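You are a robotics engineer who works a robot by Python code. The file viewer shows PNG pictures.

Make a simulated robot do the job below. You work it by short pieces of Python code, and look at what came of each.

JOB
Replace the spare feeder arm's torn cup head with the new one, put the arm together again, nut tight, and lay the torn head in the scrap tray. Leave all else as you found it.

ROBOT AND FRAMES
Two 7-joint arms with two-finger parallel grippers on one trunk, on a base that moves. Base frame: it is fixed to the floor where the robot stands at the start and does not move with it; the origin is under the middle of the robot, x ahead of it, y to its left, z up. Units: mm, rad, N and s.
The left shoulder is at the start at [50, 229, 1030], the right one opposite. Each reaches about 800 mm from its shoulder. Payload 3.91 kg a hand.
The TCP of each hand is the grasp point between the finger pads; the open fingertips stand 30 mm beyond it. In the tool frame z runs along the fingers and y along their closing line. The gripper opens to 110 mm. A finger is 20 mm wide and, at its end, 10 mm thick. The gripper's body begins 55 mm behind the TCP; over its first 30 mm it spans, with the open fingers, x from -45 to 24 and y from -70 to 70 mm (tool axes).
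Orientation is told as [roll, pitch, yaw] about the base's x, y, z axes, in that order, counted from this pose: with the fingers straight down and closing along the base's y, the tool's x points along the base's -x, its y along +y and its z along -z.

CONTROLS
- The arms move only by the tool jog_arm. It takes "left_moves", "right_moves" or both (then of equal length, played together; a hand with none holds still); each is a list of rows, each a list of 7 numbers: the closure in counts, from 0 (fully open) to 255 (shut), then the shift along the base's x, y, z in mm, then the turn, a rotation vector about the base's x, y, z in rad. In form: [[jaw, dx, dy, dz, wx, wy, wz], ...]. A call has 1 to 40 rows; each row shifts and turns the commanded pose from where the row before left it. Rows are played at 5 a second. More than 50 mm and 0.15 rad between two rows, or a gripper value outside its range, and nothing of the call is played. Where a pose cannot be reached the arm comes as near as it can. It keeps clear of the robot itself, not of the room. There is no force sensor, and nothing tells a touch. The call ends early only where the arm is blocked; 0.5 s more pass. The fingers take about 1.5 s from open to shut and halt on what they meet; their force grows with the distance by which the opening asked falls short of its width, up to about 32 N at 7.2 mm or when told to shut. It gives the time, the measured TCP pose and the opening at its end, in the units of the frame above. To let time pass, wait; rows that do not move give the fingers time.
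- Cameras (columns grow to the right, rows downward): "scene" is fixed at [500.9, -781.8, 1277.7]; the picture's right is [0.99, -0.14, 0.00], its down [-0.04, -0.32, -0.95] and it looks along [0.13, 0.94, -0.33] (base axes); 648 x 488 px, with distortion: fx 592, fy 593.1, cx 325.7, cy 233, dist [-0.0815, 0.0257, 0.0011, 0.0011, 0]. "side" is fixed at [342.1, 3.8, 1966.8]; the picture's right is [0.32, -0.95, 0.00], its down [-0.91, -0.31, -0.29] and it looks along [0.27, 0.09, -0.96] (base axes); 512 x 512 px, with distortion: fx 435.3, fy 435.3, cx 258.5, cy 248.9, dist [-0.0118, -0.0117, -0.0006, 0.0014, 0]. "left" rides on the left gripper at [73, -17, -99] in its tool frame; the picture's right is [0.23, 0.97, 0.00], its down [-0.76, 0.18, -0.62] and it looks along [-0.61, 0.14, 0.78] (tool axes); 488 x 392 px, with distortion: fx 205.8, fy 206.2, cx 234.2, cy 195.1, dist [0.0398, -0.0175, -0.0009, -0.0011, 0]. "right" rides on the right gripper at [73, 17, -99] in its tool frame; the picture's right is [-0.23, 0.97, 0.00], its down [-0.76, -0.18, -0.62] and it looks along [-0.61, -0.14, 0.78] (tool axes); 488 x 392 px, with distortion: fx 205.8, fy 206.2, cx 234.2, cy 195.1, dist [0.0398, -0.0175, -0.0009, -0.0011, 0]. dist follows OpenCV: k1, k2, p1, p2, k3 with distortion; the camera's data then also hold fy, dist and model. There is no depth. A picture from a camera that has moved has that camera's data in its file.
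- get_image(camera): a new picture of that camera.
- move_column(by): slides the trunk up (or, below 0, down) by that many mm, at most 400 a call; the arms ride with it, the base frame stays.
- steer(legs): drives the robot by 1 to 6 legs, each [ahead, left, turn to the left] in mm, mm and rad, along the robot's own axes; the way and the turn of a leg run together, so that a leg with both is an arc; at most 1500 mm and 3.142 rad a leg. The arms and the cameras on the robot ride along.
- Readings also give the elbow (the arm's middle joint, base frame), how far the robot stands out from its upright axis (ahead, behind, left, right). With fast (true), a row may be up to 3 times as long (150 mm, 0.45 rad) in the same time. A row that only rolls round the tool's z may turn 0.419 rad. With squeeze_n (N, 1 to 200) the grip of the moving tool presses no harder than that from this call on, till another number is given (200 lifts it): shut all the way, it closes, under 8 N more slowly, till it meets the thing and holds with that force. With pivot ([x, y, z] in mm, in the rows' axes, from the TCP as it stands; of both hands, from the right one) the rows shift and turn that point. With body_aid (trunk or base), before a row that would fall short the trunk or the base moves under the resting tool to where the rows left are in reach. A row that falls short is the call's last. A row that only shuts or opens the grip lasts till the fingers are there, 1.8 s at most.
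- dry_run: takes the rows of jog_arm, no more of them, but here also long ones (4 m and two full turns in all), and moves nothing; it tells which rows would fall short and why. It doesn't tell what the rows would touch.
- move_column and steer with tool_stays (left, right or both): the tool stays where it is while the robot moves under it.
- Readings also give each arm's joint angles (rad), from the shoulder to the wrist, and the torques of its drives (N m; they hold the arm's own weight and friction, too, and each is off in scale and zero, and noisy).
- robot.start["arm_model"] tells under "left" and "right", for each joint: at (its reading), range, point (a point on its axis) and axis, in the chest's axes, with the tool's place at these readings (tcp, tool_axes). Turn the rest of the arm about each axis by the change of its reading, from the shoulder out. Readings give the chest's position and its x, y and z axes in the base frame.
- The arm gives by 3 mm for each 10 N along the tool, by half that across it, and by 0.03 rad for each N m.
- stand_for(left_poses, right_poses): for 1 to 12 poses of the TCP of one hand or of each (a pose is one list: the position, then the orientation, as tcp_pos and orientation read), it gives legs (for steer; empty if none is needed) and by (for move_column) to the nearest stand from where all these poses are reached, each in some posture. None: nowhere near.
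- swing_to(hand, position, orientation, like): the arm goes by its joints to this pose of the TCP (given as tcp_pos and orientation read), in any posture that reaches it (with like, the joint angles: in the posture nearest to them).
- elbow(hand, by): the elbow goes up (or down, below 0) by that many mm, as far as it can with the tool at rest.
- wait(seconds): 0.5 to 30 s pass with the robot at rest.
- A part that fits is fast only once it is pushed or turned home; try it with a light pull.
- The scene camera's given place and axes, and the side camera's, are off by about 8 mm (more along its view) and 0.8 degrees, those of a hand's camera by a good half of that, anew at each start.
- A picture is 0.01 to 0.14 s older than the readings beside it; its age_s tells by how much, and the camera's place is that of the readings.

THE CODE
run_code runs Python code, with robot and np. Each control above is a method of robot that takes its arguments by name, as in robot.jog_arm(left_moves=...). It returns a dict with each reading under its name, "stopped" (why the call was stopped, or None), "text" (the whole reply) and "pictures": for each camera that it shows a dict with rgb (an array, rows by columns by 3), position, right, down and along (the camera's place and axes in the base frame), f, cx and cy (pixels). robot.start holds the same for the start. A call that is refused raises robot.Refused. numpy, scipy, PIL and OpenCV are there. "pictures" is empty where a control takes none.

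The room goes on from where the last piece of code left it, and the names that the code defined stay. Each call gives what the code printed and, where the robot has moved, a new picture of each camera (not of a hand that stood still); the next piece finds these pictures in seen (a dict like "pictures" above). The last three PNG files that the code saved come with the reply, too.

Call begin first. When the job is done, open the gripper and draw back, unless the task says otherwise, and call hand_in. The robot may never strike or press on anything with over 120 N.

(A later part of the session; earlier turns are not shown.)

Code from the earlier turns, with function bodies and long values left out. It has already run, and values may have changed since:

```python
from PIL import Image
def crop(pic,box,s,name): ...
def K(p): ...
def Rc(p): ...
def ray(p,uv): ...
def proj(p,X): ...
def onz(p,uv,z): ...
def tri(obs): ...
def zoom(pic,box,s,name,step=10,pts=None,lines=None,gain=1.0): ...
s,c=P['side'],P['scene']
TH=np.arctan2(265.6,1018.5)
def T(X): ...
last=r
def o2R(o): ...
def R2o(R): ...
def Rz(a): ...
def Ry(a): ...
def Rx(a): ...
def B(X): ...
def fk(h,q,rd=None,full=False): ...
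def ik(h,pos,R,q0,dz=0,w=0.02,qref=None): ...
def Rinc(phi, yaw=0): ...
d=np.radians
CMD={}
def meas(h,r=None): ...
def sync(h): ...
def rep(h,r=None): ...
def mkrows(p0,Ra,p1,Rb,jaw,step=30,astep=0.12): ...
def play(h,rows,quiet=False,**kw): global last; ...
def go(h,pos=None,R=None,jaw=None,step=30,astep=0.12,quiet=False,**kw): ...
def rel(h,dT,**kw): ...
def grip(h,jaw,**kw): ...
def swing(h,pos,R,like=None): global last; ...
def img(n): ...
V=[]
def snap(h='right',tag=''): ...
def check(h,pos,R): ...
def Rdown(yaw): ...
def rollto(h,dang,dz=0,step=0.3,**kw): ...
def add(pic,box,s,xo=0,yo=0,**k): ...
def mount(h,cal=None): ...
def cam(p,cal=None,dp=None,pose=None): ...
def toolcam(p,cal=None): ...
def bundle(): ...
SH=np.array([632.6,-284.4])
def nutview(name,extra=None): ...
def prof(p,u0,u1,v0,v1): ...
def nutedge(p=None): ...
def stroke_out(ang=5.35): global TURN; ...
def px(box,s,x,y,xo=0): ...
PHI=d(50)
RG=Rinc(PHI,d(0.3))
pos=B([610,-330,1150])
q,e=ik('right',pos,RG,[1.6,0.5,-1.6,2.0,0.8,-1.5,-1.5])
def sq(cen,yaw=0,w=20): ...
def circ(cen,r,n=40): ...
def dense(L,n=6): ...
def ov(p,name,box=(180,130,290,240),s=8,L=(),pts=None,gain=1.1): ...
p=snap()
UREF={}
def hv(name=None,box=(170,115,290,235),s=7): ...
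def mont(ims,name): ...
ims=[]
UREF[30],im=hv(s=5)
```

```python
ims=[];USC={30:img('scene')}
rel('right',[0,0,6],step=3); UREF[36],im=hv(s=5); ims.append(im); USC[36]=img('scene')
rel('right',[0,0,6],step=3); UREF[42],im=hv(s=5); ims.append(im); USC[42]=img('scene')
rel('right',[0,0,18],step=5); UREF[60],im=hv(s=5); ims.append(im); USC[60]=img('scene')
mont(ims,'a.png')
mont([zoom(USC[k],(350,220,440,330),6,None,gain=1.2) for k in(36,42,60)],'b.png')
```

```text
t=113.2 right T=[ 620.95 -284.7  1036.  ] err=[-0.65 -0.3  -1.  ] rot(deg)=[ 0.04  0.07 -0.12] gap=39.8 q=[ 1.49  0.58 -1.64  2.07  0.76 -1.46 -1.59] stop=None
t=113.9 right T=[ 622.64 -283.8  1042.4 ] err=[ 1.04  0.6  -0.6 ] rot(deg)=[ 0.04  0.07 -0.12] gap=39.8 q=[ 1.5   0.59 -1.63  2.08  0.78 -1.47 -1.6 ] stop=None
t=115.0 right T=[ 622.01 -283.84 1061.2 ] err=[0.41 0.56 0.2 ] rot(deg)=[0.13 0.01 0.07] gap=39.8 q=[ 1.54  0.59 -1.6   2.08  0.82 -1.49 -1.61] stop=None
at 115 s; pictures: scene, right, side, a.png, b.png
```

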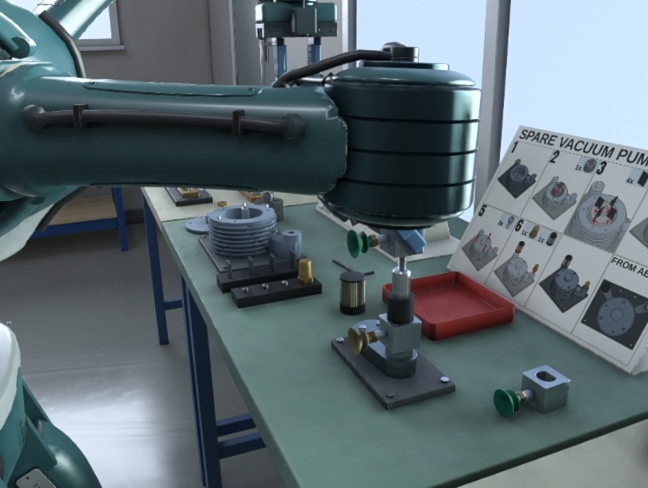

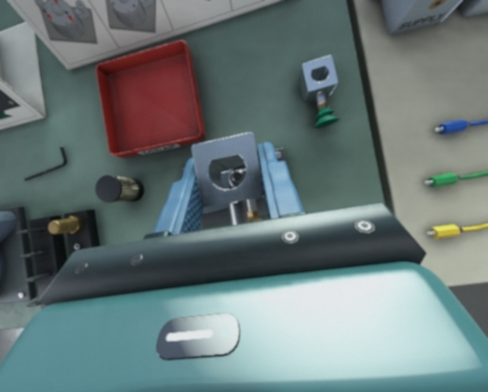

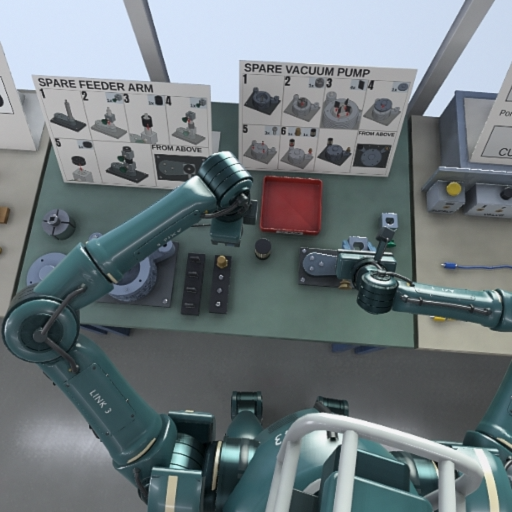

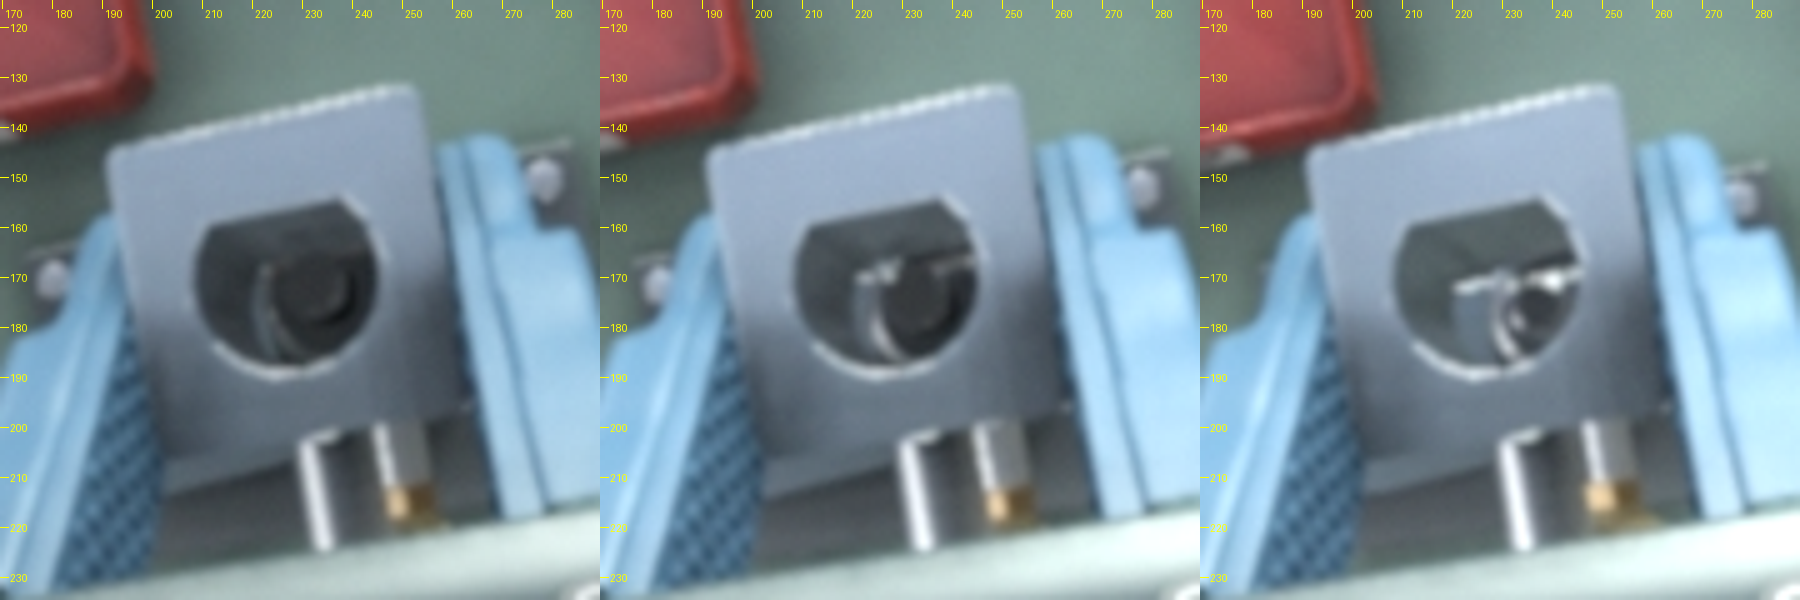

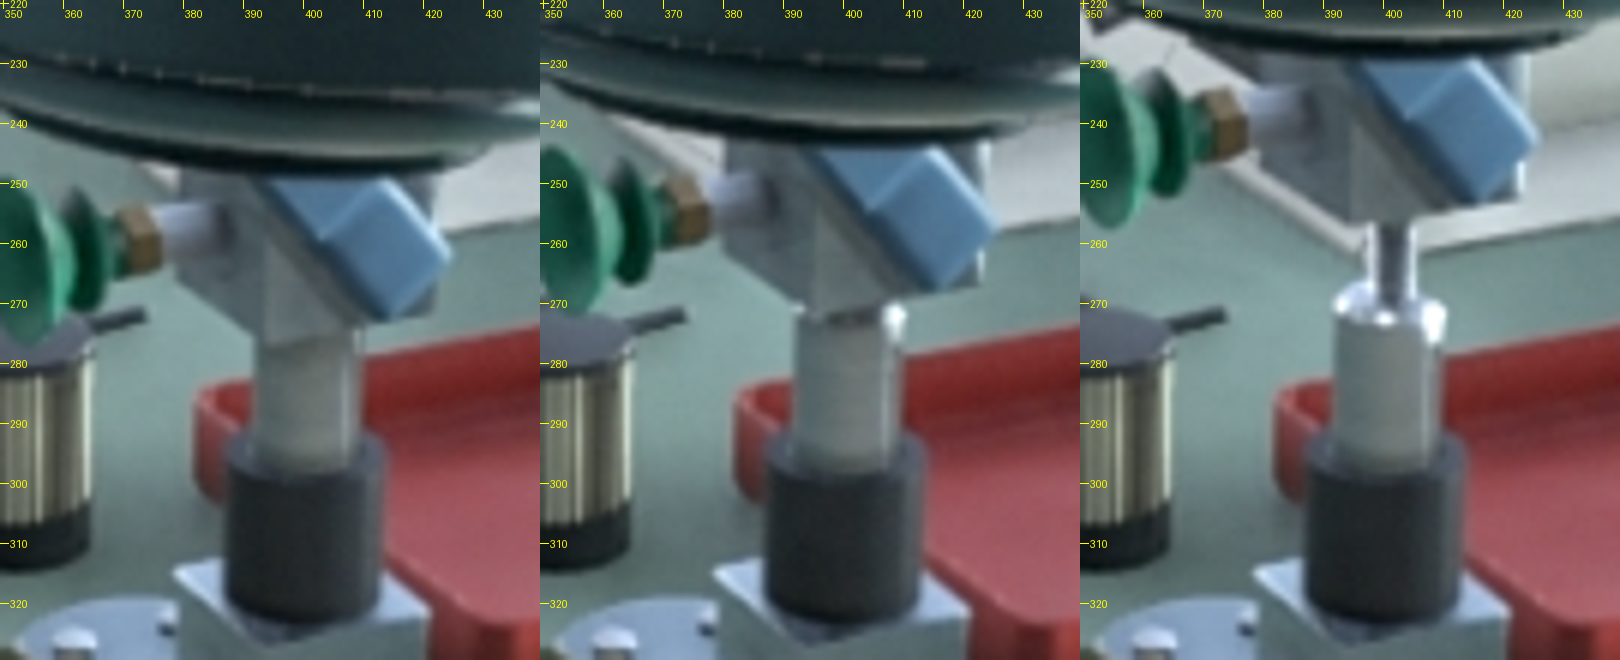

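```python
rel('right',[0,0,15])
PARK_U=np.array([605,-410.])
go('right',B([*PARK_U,1076]))
go('right',B([*PARK_U,900]),step=25)
ims=[];ims2=[]
for z in(886,883,881):
    go('right',B([*PARK_U,z]),step=4); print(last['right_joint torques'])
    p,im=hv(s=5); ims.append(im); sc=img('scene'); ims2.append(zoom(sc,(380,360,500,470),5,None,gain=1.2))
mont(ims,'a.png'); mont(ims2,'b.png')
```

```text
t=115.6 right T=[ 620.27 -284.94 1076.  ] err=[-1.33 -0.54  0.  ] rot(deg)=[ 0.04  0.12 -0.12] gap=39.8 q=[ 1.56  0.59 -1.58  2.09  0.86 -1.51 -1.63] stop=None
t=117.2 right T=[ 605.14 -409.55 1075.  ] err=[ 0.14  0.45 -1.  ] rot(deg)=[ 0.04  0.12 -0.01] gap=39.8 q=[ 1.56  1.05 -1.59  2.26  0.88 -1.33 -1.84] stop=None
t=119.3 right T=[ 603.9  -409.54  896.5 ] err=[-1.1   0.46 -3.5 ] rot(deg)=[ 0.04  0.12 -0.01] gap=39.8 q=[ 1.19  0.95 -1.78  2.06  0.35 -1.08 -1.61] stop=None
t=120.4 right T=[ 605.07 -409.43  885.  ] err=[ 0.07  0.57 -1.  ] rot(deg)=[ 0.18  0.07 -0.01] gap=39.8 q=[ 1.16  0.93 -1.79  2.03  0.33 -1.06 -1.6 ] stop=None
[13.34, 2.32, 6.14, 1.95, -0.53, 0.11, -0.13]
t=121.0 right T=[ 604.24 -409.83  883.2 ] err=[-0.76  0.17  0.2 ] rot(deg)=[ 0.09  0.07 -0.08] gap=39.8 q=[ 1.16  0.93 -1.79  2.02  0.32 -1.06 -1.6 ] stop=None
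[13.25, 1.39, 6.05, 2.02, -0.55, 0.08, -0.09]
t=121.5 right T=[ 604.38 -409.67  883.  ] err=[-0.62  0.33  2.  ] rot(deg)=[ 0.09 -0.11  0.09] gap=39.8 q=[ 1.15  0.93 -1.79  2.02  0.31 -1.06 -1.6 ] stop=None
[10.01, 0.71, 4.58, 2.05, -0.1, 0.12, -0.06]
at 122 s; pictures: scene, right, side, a.png, b.png
```

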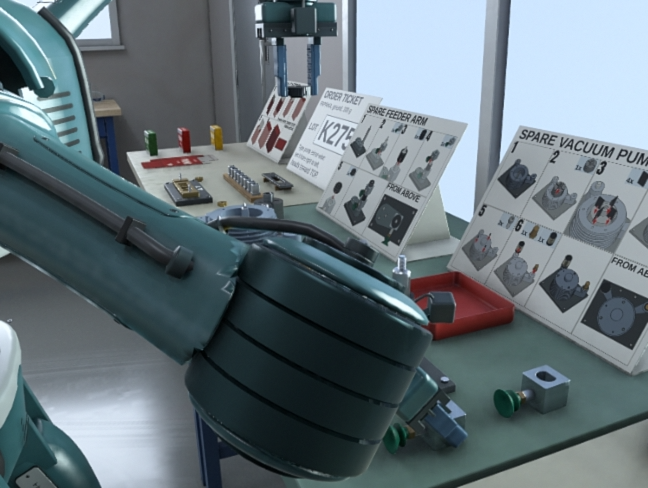

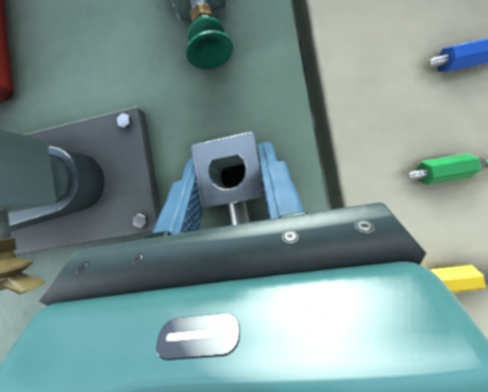

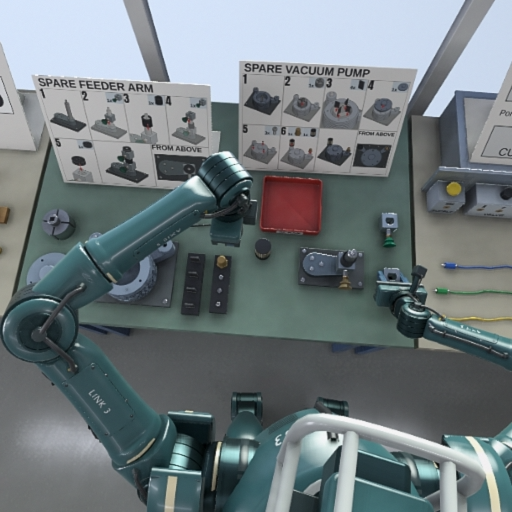

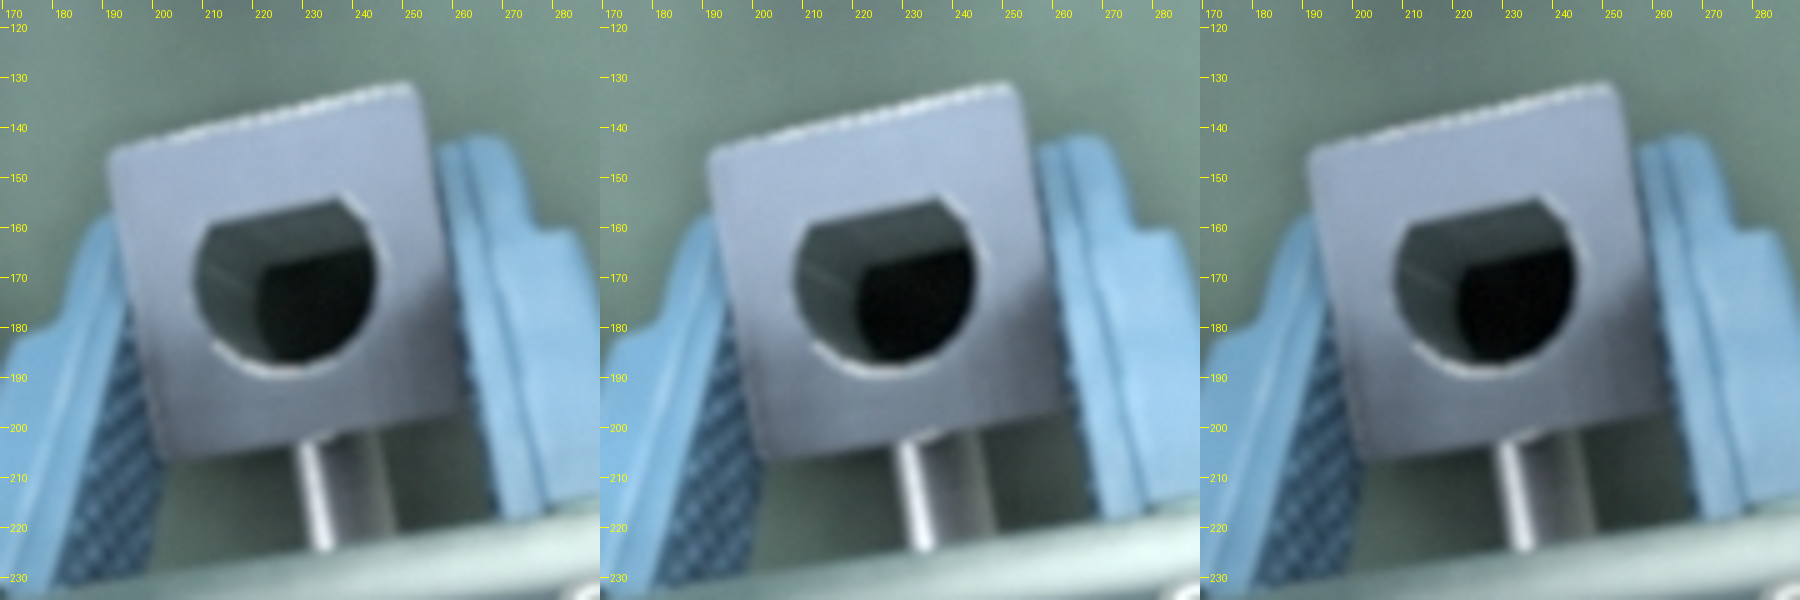

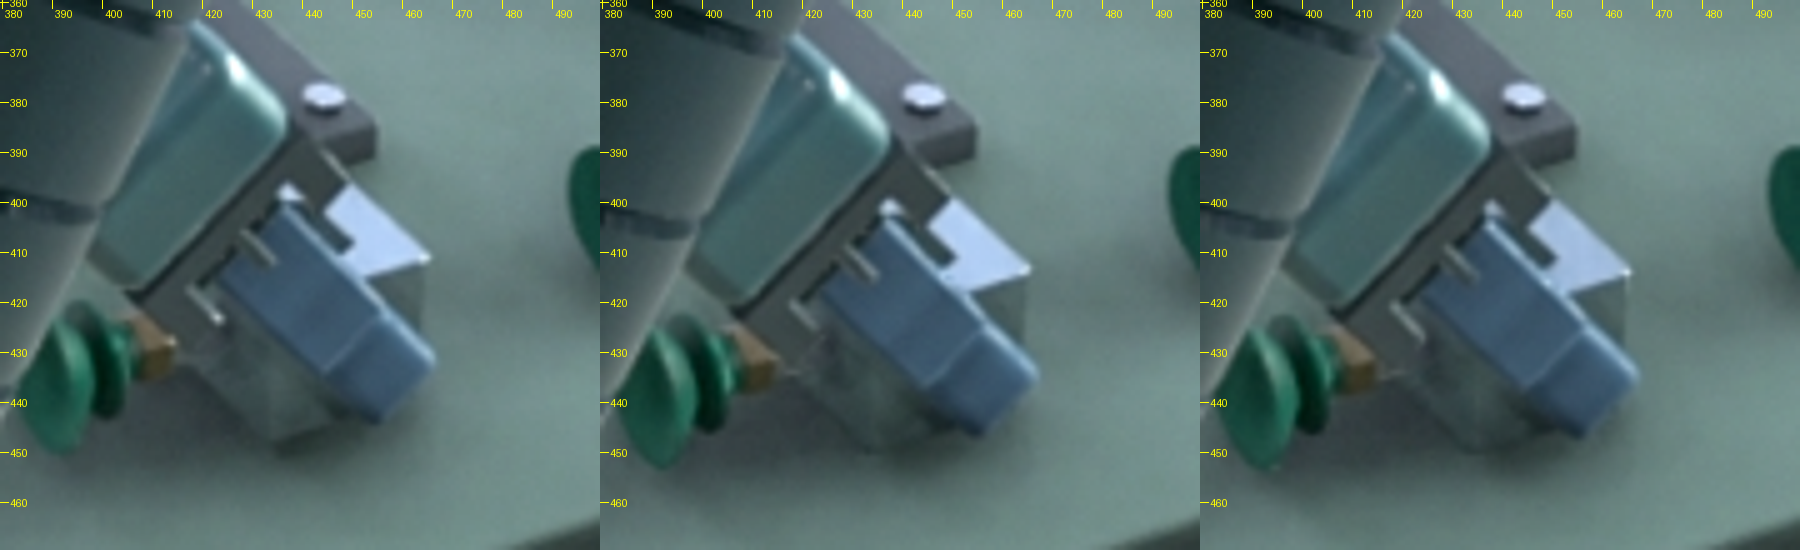

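```python
go('right',B([*PARK_U,882.3]),step=4)
grip('right',105); p,im=hv(s=5); PU=p
go('right',B([*PARK_U,1070]))
go('right',B([SH[0]-11,SH[1],1070]))
p=snap(); ov(p,'a.png',L=[circ([*SH,967],16),sq([*SH,935],d(.3))],pts=[B([*SH,1018.4])])
go('right',B([SH[0]-11,SH[1],990]),step=20)
go('right',B([SH[0]-11,SH[1],969]),step=8)
p=snap(); ov(p,'b.png',box=(160,120,310,240),s=7,L=[circ([*SH,967],16),sq([*SH,935],d(.3))],pts=[B([*SH,1018.4])])
```

```text
t=121.8 right T=[ 604.41 -409.57  883.  ] err=[-0.59  0.43  0.7 ] rot(deg)=[ 0.09  0.01 -0.08] gap=39.8 q=[ 1.15  0.93 -1.79  2.02  0.32 -1.06 -1.6 ] stop=None
t=122.6 right T=[ 605.38 -409.41  879.9 ] err=[ 0.38  0.59 -2.4 ] rot(deg)=[ 0.04  0.12 -0.12] gap=64.8 q=[ 1.15  0.93 -1.79  2.02  0.32 -1.06 -1.6 ] stop=None
t=124.7 right T=[ 603.82 -407.45 1070.4 ] err=[-1.18  2.55  0.4 ] rot(deg)=[-0.    0.01 -0.1 ] gap=64.8 q=[ 1.57  1.04 -1.61  2.27  0.87 -1.32 -1.82] stop=None
t=126.2 right T=[ 621.92 -282.99 1071.2 ] err=[0.32 1.41 1.2 ] rot(deg)=[-0.04  0.12 -0.19] gap=64.8 q=[ 1.56  0.59 -1.59  2.08  0.85 -1.5  -1.62] stop=None
t=127.4 right T=[ 620.62 -284.    990.2 ] err=[-0.98  0.4   0.2 ] rot(deg)=[ 0.04  0.12 -0.12] gap=64.8 q=[ 1.41  0.58 -1.7   2.04  0.64 -1.41 -1.55] stop=None
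t=128.5 right T=[ 621.37 -284.71  970.2 ] err=[-0.23 -0.31  1.2 ] rot(deg)=[ 0.04  0.12 -0.12] gap=64.8 q=[ 1.37  0.57 -1.73  2.02  0.59 -1.38 -1.54] stop=None
at 128 s; pictures: scene, right, side, a.png, b.png
```

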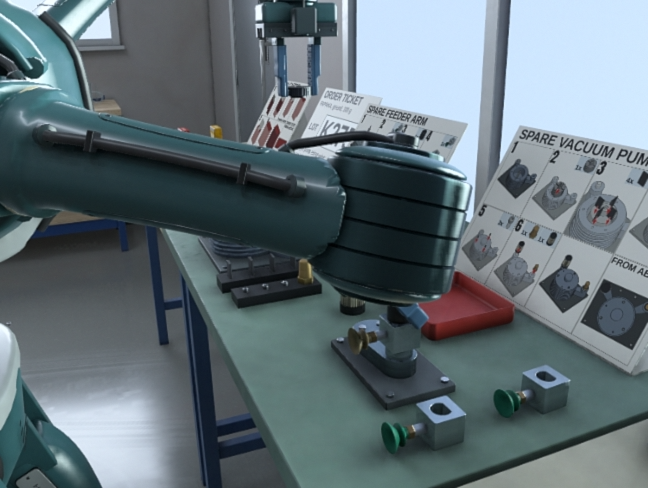

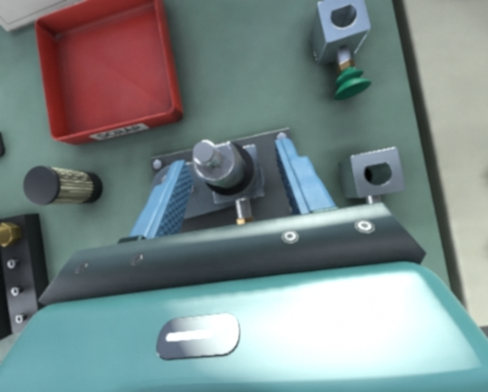

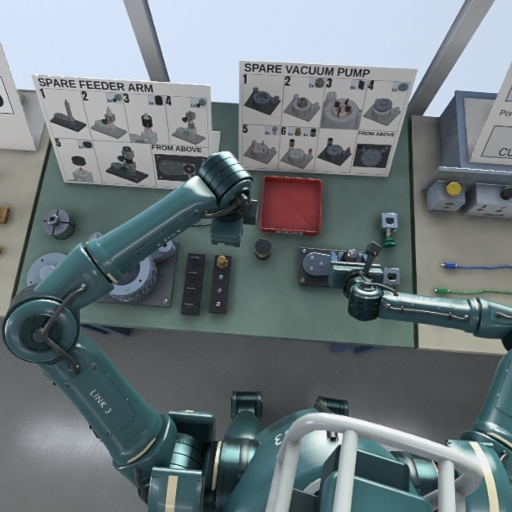

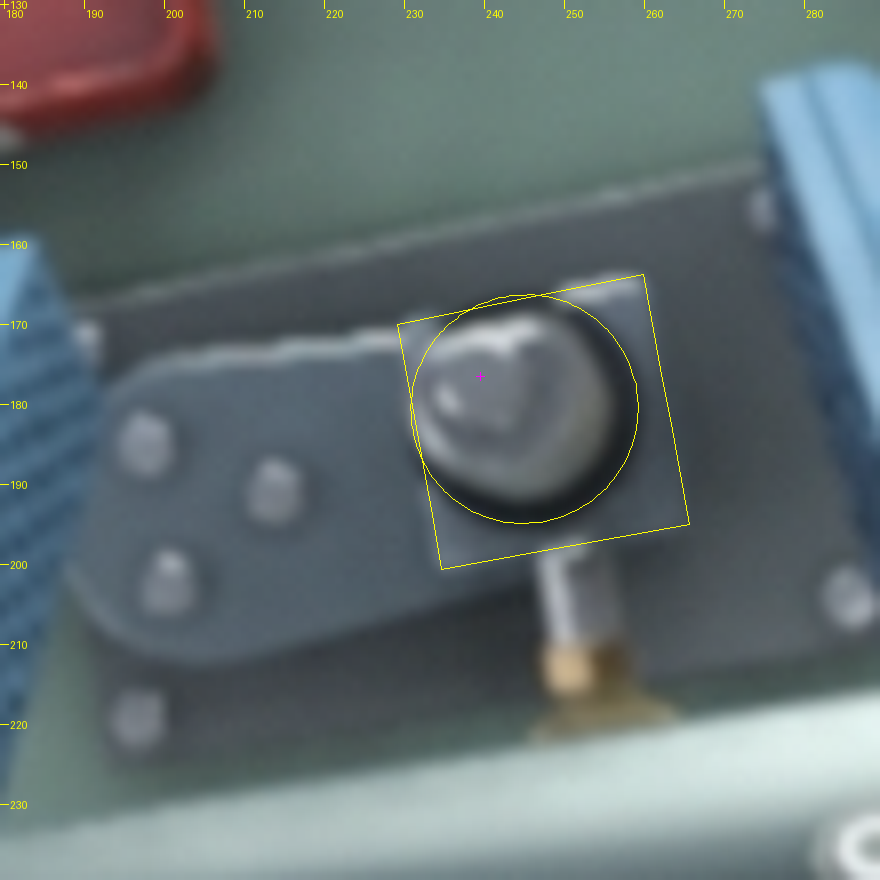

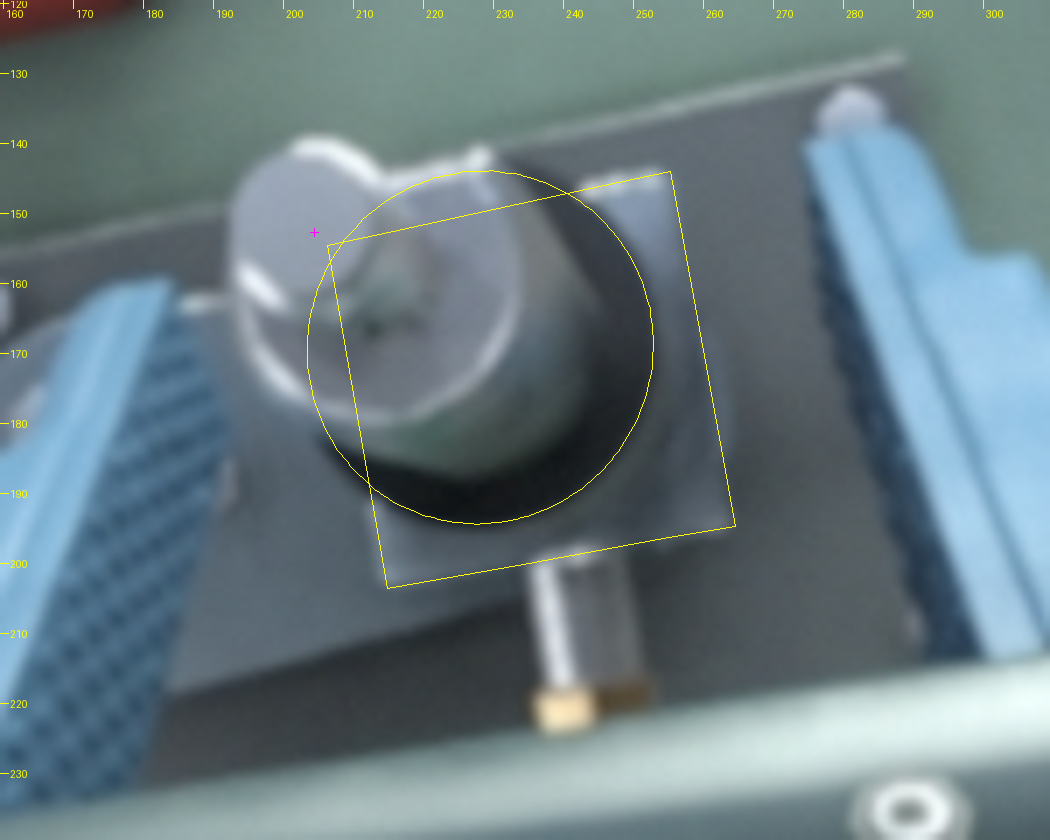

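```python
SP_POSE=CMD['right']
grip('right',255)
SREF={};SSC={};ims=[]
SREF[0],im=hv(s=5); ims.append(im)
rel('right',[0,0,10],step=3); SREF[10],im=hv(s=5); print(last['right_joint torques'])
rel('right',[0,0,30],step=5); SREF[40],im=hv(s=5); ims.append(im); print(last['right_joint torques'])
rel('right',[0,0,24],step=5); SREF[64],im=hv(s=5); SSC[64]=img('scene')
rel('right',[0,0,9],step=3); SREF[73],im=hv(s=5); ims.append(im); SSC[73]=img('scene')
rel('right',[0,0,22],step=5); SREF[95],im=hv(s=5); SSC[95]=img('scene')
mont(ims,'a.png')
mont([zoom(SSC[k],(350,220,440,330),6,None,gain=1.2) for k in(64,73,95)],'b.png')
```

```text
t=129.4 right T=[ 621.58 -284.66  969.8 ] err=[-0.02 -0.26  0.8 ] rot(deg)=[ 0.04  0.12 -0.12] gap=32.8 q=[ 1.37  0.57 -1.73  2.01  0.59 -1.38 -1.54] stop=None
t=130.7 right T=[ 621.11 -283.3   979.1 ] err=[-0.49  1.1   0.1 ] rot(deg)=[ 0.04  0.12 -0.12] gap=32.8 q=[ 1.39  0.57 -1.71  2.03  0.61 -1.4  -1.55] stop=None
[16.08, -0.18, 6.7, 1.06, -0.42, -0.11, -0.13]
t=132.3 right T=[ 620.73 -285.16 1008.5 ] err=[-0.87 -0.76 -0.5 ] rot(deg)=[ 0.04  0.12 -0.12] gap=32.8 q=[ 1.43  0.58 -1.69  2.05  0.67 -1.42 -1.56] stop=None
[15.62, -0.57, 6.31, 0.33, -0.51, -0.1, -0.06]
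t=133.7 right T=[ 622.04 -284.88 1032.8 ] err=[ 0.44 -0.48 -0.2 ] rot(deg)=[ 0.04  0.12 -0.12] gap=32.8 q=[ 1.47  0.59 -1.65  2.07  0.73 -1.45 -1.59] stop=None
t=134.6 right T=[ 622.24 -284.93 1041.7 ] err=[ 0.64 -0.53 -0.3 ] rot(deg)=[ 0.09  0.01 -0.03] gap=32.8 q=[ 1.49  0.59 -1.64  2.07  0.75 -1.46 -1.59] stop=None
t=135.9 right T=[ 622.6  -284.72 1063.5 ] err=[ 1.   -0.32 -0.5 ] rot(deg)=[ 0.04  0.12 -0.12] gap=32.8 q=[ 1.52  0.59 -1.6   2.08  0.81 -1.49 -1.62] stop=None
at 136 s; pictures: scene, right, side, a.png, b.png
```

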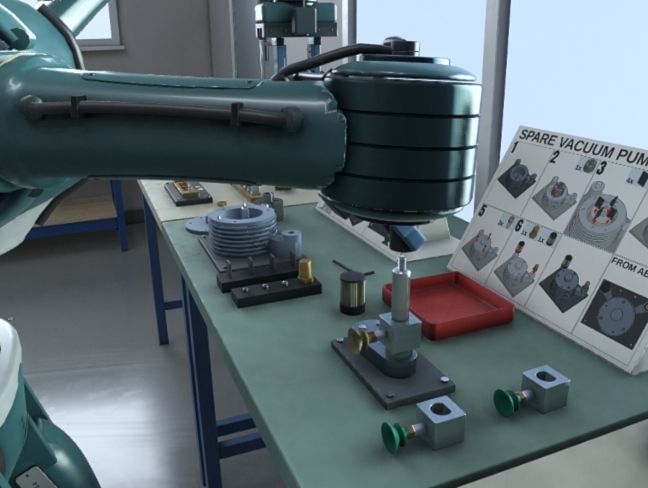

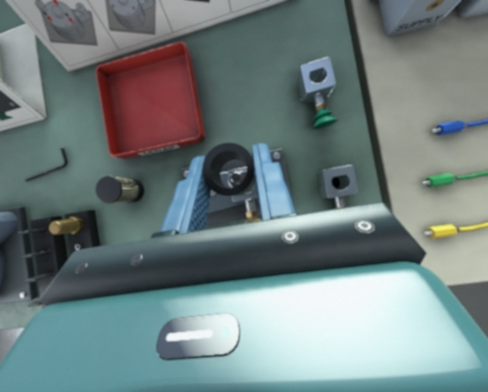

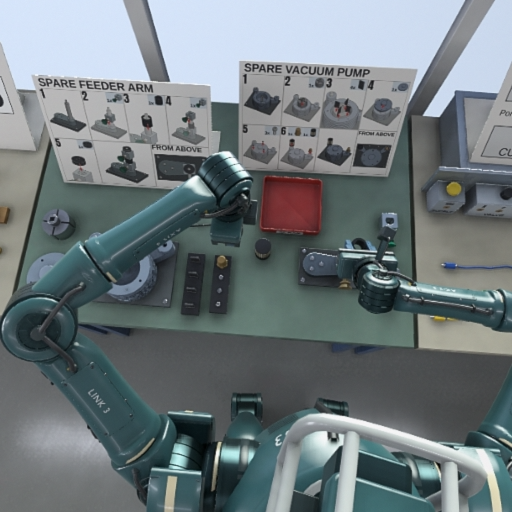

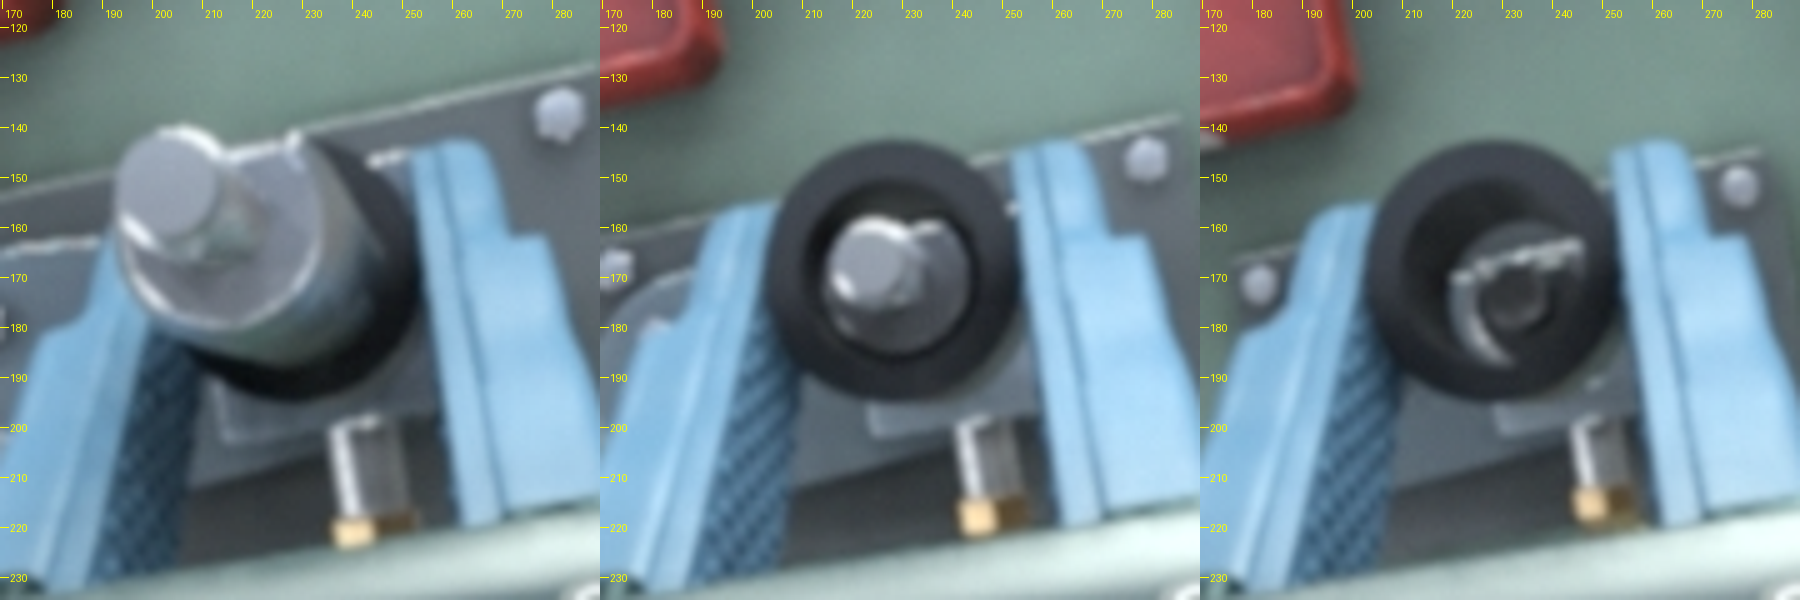

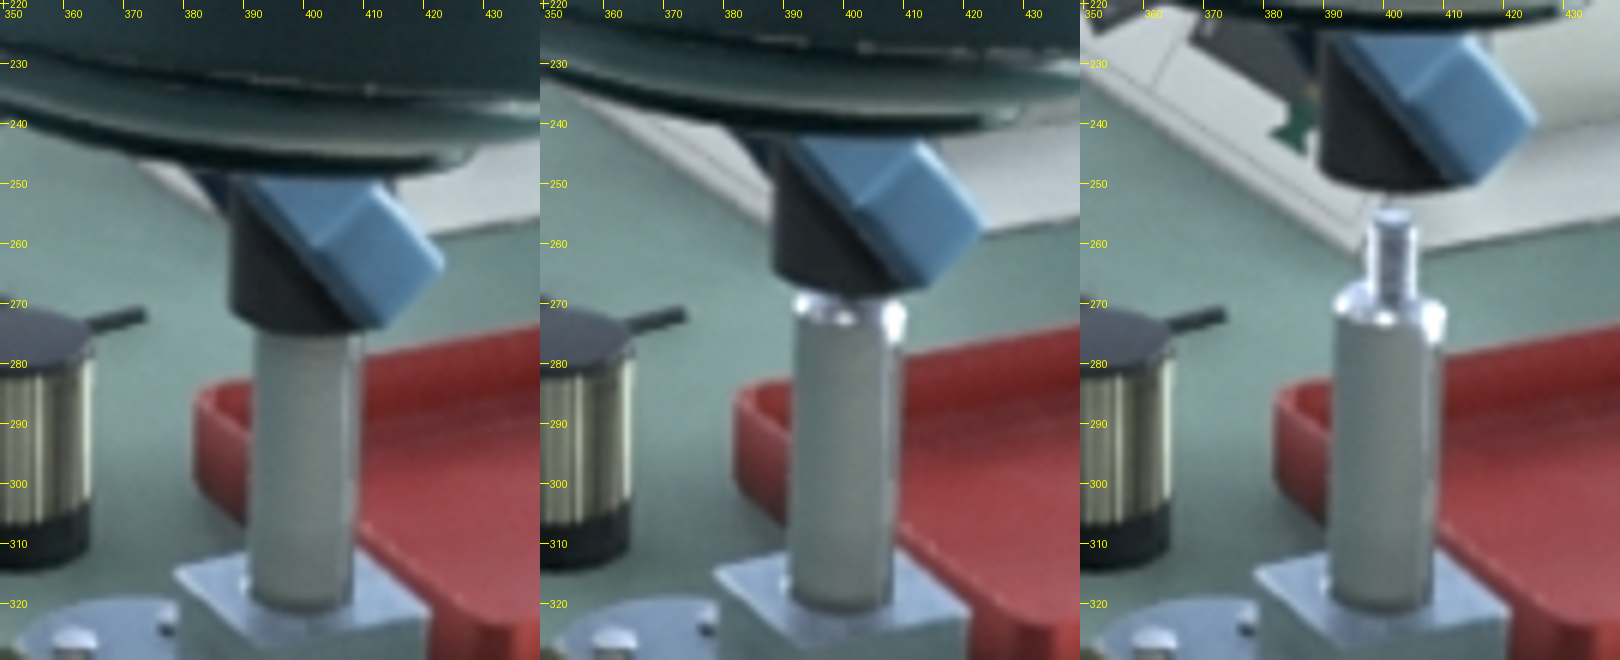

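```python
PARK_S=np.array([525,-345.])
check('right',B([*PARK_S,883]),RG); check('right',B([*PARK_S,1000]),RG)
rel('right',[0,0,10])
go('right',B([580,-345,1074]))
go('right',B([560,-345,1020]))
go('right',B([*PARK_S,980]))
go('right',B([*PARK_S,900]),step=20)
ims=[];ims2=[]
for z in(887,884,882):
    go('right',B([*PARK_S,z]),step=4); print(last['right_joint torques'])
    p,im=hv(s=5); ims.append(im); sc=img('scene'); ims2.append(zoom(sc,(270,360,390,470),5,None,gain=1.2))
mont(ims,'a.png'); mont(ims2,'b.png')
```

```text
ik [ 1.13  0.78 -1.92  2.22  0.17 -1.37 -1.36] 0.0 elbow [ 396.48 -629.66 1127.15] wrist [ 402.95 -345.66 1028.61]
ik [ 1.37  0.84 -1.76  2.45  0.52 -1.53 -1.45] 0.0 elbow [ 403.7  -643.73 1185.16] wrist [ 402.93 -345.67 1145.6 ]
t=136.5 right T=[ 622.32 -283.41 1073.9 ] err=[ 0.72  0.99 -0.1 ] rot(deg)=[ 0.04  0.12 -0.12] gap=32.8 q=[ 1.54  0.59 -1.59  2.08  0.84 -1.5  -1.63] stop=None
t=137.6 right T=[ 579.47 -345.09 1074.6 ] err=[-0.53 -0.09  0.6 ] rot(deg)=[ 0.04  0.12 -0.01] gap=32.8 q=[ 1.54  0.83 -1.59  2.32  0.83 -1.5  -1.63] stop=None
t=138.5 right T=[ 558.77 -346.   1021.5 ] err=[-1.23 -1.    1.5 ] rot(deg)=[0.09 0.01 0.03] gap=32.8 q=[ 1.41  0.84 -1.68  2.36  0.63 -1.48 -1.55] stop=None
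t=139.4 right T=[ 524.35 -346.42  979.6 ] err=[-0.65 -1.42 -0.4 ] rot(deg)=[0.09 0.01 0.03] gap=32.8 q=[ 1.3   0.84 -1.77  2.42  0.45 -1.51 -1.46] stop=None
t=140.6 right T=[ 524.77 -346.02  898.3 ] err=[-0.23 -1.02 -1.7 ] rot(deg)=[0.09 0.01 0.03] gap=32.8 q=[ 1.15  0.79 -1.9   2.26  0.21 -1.39 -1.38] stop=None
t=141.8 right T=[ 524.84 -344.17  886.9 ] err=[-0.16  0.83 -0.1 ] rot(deg)=[ 0.13  0.12 -0.05] gap=32.8 q=[ 1.13  0.78 -1.91  2.23  0.19 -1.37 -1.37] stop=None
[11.65, 1.08, 4.92, 2.81, -0.45, -0.17, -0.11]
t=142.4 right T=[ 524.58 -345.55  882.7 ] err=[-0.42 -0.55 -1.3 ] rot(deg)=[ 0.13  0.12 -0.05] gap=32.8 q=[ 1.12  0.78 -1.91  2.22  0.18 -1.37 -1.37] stop=None
[11.36, 0.54, 4.77, 2.62, -0.53, -0.06, -0.08]
t=142.8 right T=[ 524.72 -343.42  881.8 ] err=[-0.28  1.58 -0.2 ] rot(deg)=[ 0.04  0.07 -0.01] gap=32.7 q=[ 1.12  0.78 -1.91  2.22  0.18 -1.36 -1.37] stop=None
[11.37, 0.54, 4.6, 2.82, -0.41, -0.16, -0.08]
at 143 s; pictures: scene, right, side, a.png, b.png
```

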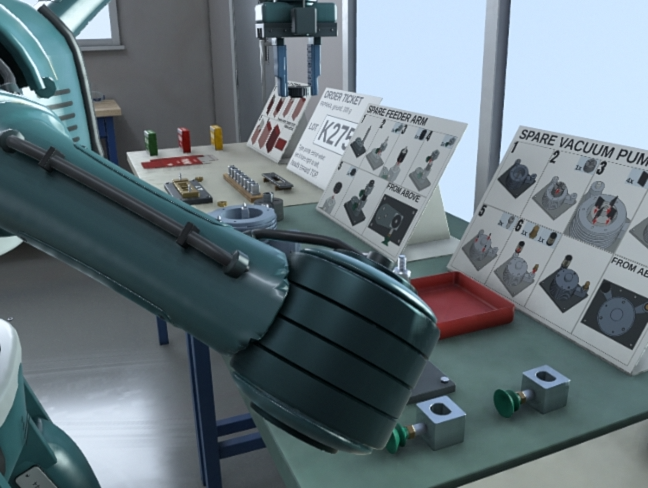

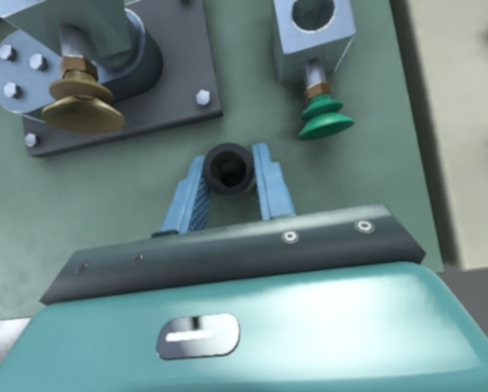

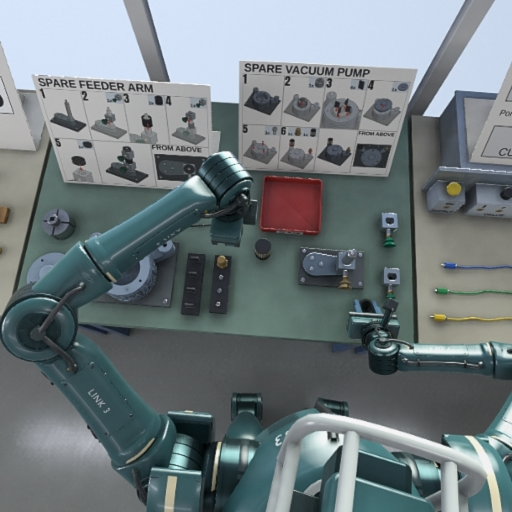

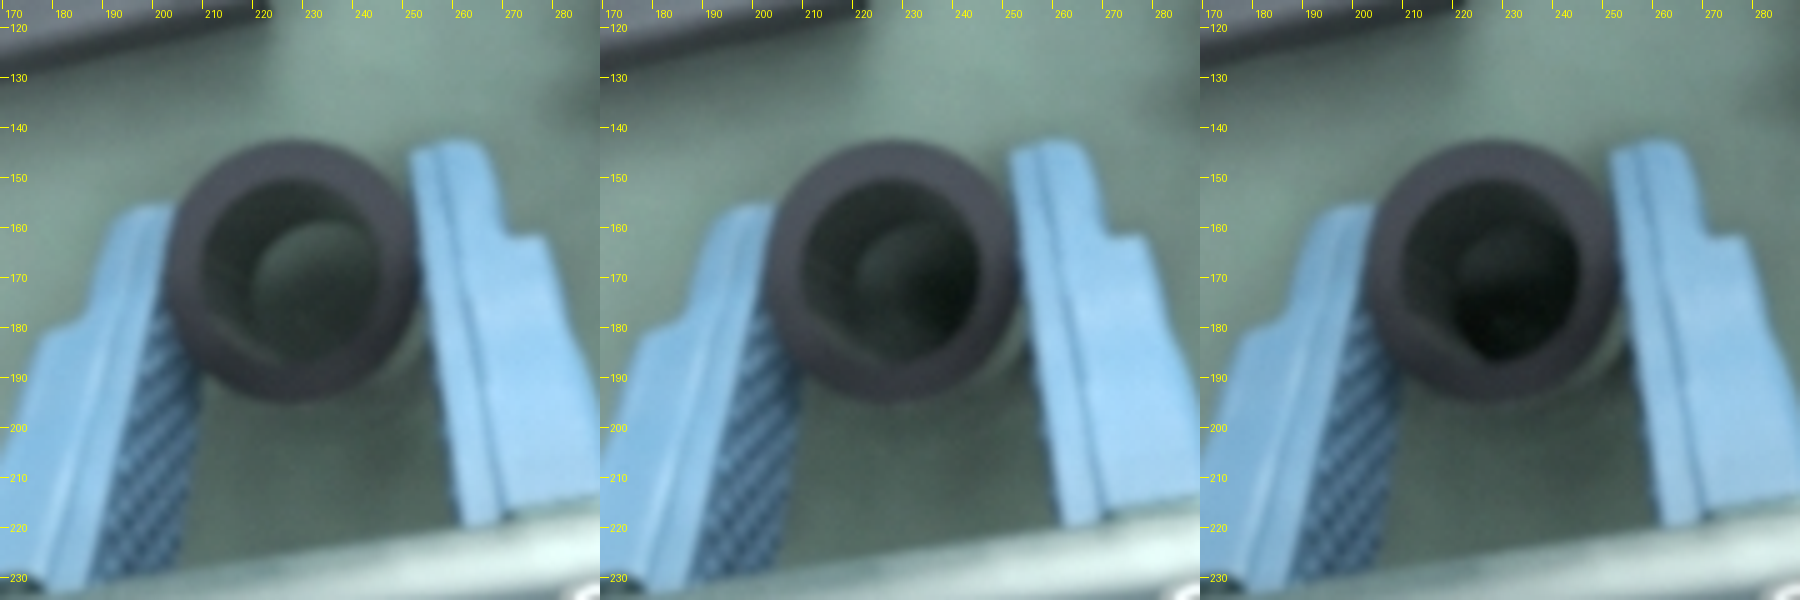

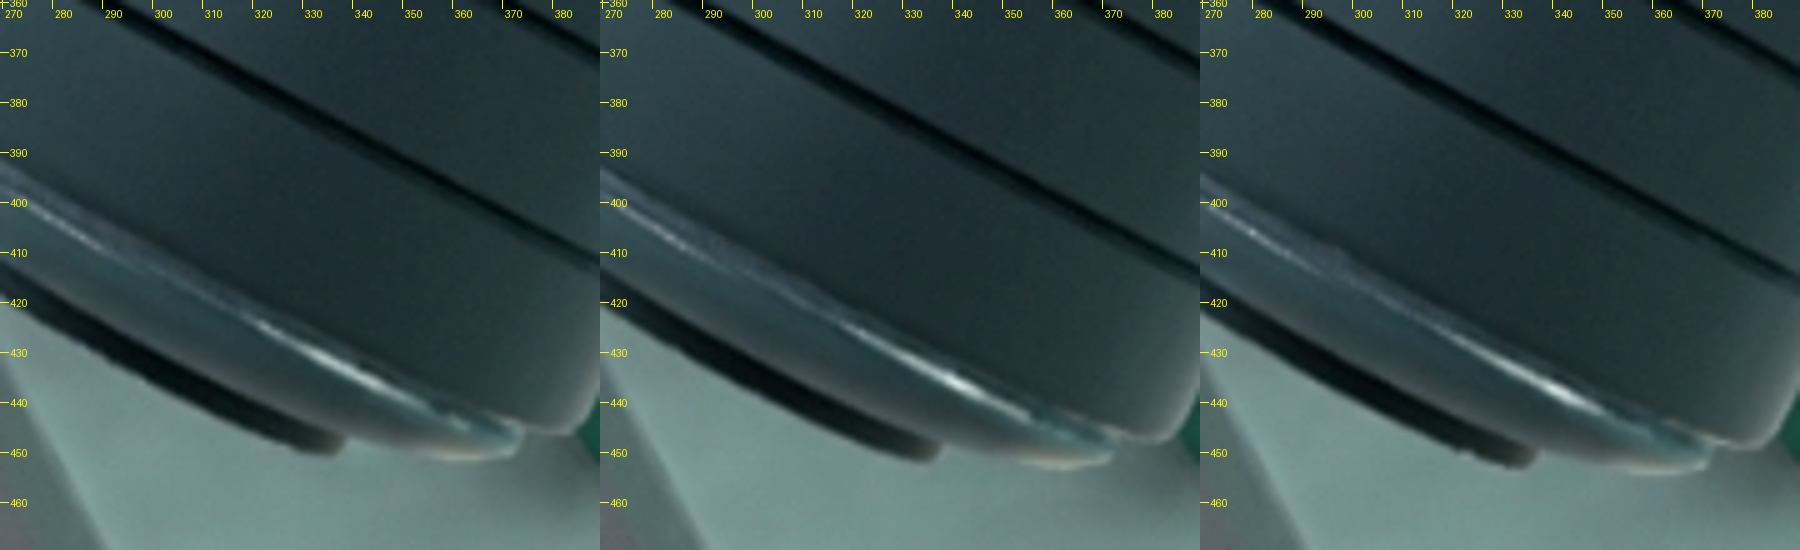

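```python
ims=[]
for z in(881,880,879):
    go('right',B([*PARK_S,z]),step=4); tq=last['right_joint torques']; print(tq)
    p,im=hv(s=5); ims.append(im); print(p['rgb'][160:166,226:234].mean())
    if tq[0]<10.2: break
mont(ims,'a.png')
```

```text
t=143.2 right T=[ 524.75 -343.32  881.8 ] err=[-0.25  1.68  0.8 ] rot(deg)=[0.04 0.07 0.11] gap=32.7 q=[ 1.12  0.78 -1.91  2.22  0.17 -1.36 -1.37] stop=None
[10.26, 0.35, 4.11, 2.1, -0.35, -0.06, -0.06]
22.65972222222222
t=143.6 right T=[ 524.65 -343.3   881.7 ] err=[-0.35  1.7   1.7 ] rot(deg)=[ 0.04 -0.16 -0.06] gap=32.7 q=[ 1.12  0.78 -1.91  2.22  0.17 -1.37 -1.37] stop=None
[9.25, 0.16, 3.74, 1.84, -0.16, 0.15, -0.05]
26.20138888888889
at 144 s; pictures: scene, side, a.png
```

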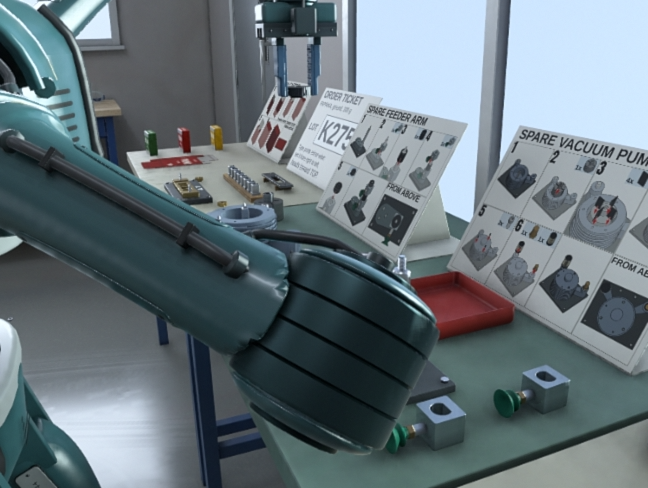

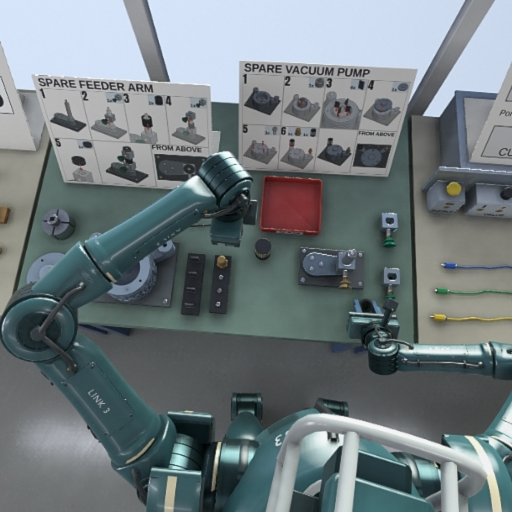

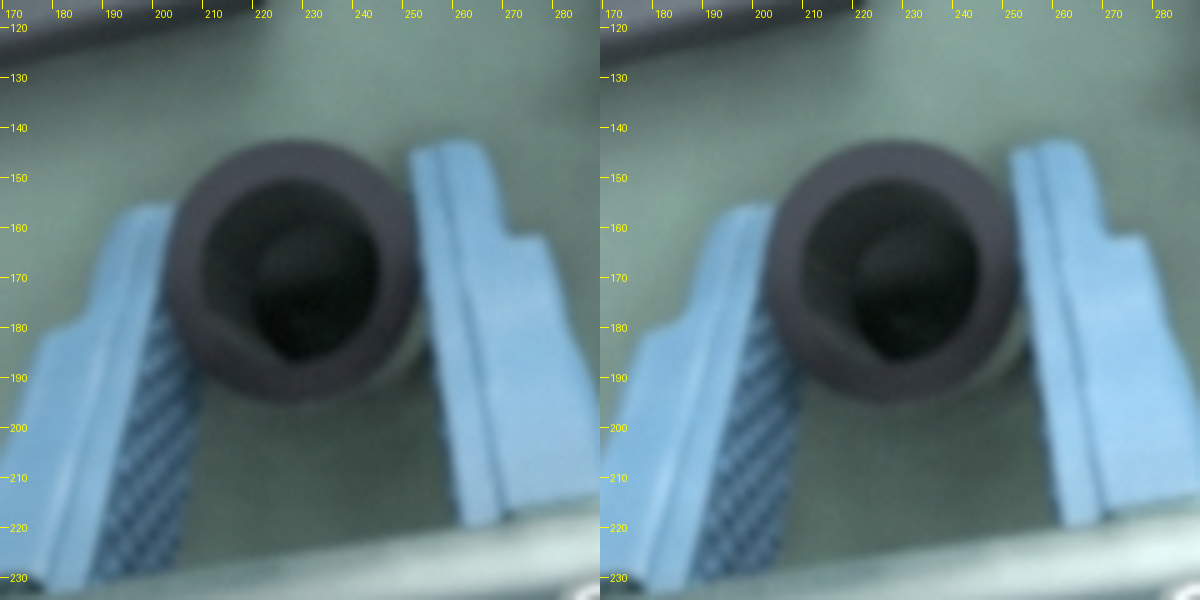

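```python
go('right',B([*PARK_S,881.7]),step=4)
grip('right',115); PS,im=hv(s=5)
go('right',B([*PARK_S,960]))
go('right',B([570,-335,1060]),jaw=100)
go('right',B([SH[0]-11,SH[1],1065]))
go('right',B([SH[0]-11,SH[1],960]),step=20)
p=snap('left'); 
go('left',B([600,-40,1130]))
p=snap('left'); t,R=meas('right'); 
ov(p,'a.png',box=(150,120,330,260),s=6,pts=[cam(snap())['position'],B([*SH,1018.4])])
sd=img('side');sd['h']='side'
ov(sd,'b.png',box=(320,210,420,310),s=9,pts=[cam(V[-1])['position'],B([*SH,1018.4])])
```

```text
t=144.0 right T=[ 524.65 -343.3   881.8 ] err=[-0.35  1.7   0.1 ] rot(deg)=[0.04 0.07 0.05] gap=32.7 q=[ 1.12  0.78 -1.91  2.22  0.17 -1.37 -1.37] stop=None
t=144.8 right T=[ 525.1  -344.76  881.4 ] err=[ 0.1   0.24 -0.3 ] rot(deg)=[0.04 0.07 0.05] gap=60.9 q=[ 1.12  0.78 -1.91  2.21  0.17 -1.36 -1.37] stop=None
t=145.9 right T=[ 524.74 -344.56  960.2 ] err=[-0.26  0.44  0.2 ] rot(deg)=[-0.04  0.06 -0.02] gap=60.9 q=[ 1.27  0.82 -1.82  2.39  0.39 -1.48 -1.43] stop=None
t=147.0 right T=[ 570.85 -334.16 1060.3 ] err=[0.85 0.84 0.3 ] rot(deg)=[-0.04  0.18 -0.08] gap=66.6 q=[ 1.49  0.79 -1.6   2.33  0.78 -1.52 -1.59] stop=None
t=148.2 right T=[ 621.7  -283.04 1065.7 ] err=[0.1  1.36 0.7 ] rot(deg)=[-0.13  0.01 -0.1 ] gap=66.6 q=[ 1.5   0.58 -1.58  2.08  0.8  -1.5  -1.63] stop=None
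t=149.9 right T=[ 622.19 -282.75  959.2 ] err=[ 0.59  1.65 -0.8 ] rot(deg)=[0.09 0.01 0.09] gap=66.6 q=[ 1.31  0.56 -1.74  1.98  0.54 -1.36 -1.54] stop=None
t=151.2 left T=[ 601.36  -39.63 1130.4 ] err=[1.36 0.37 0.4 ] rot(deg)=[ 0.11 -0.12 -0.49] gap=36.7 q=[ 2.21  0.58 -2.14  1.72 -1.07  1.33  2.47] stop=None
at 151 s; pictures: scene, right, left, side, a.png, b.png
```

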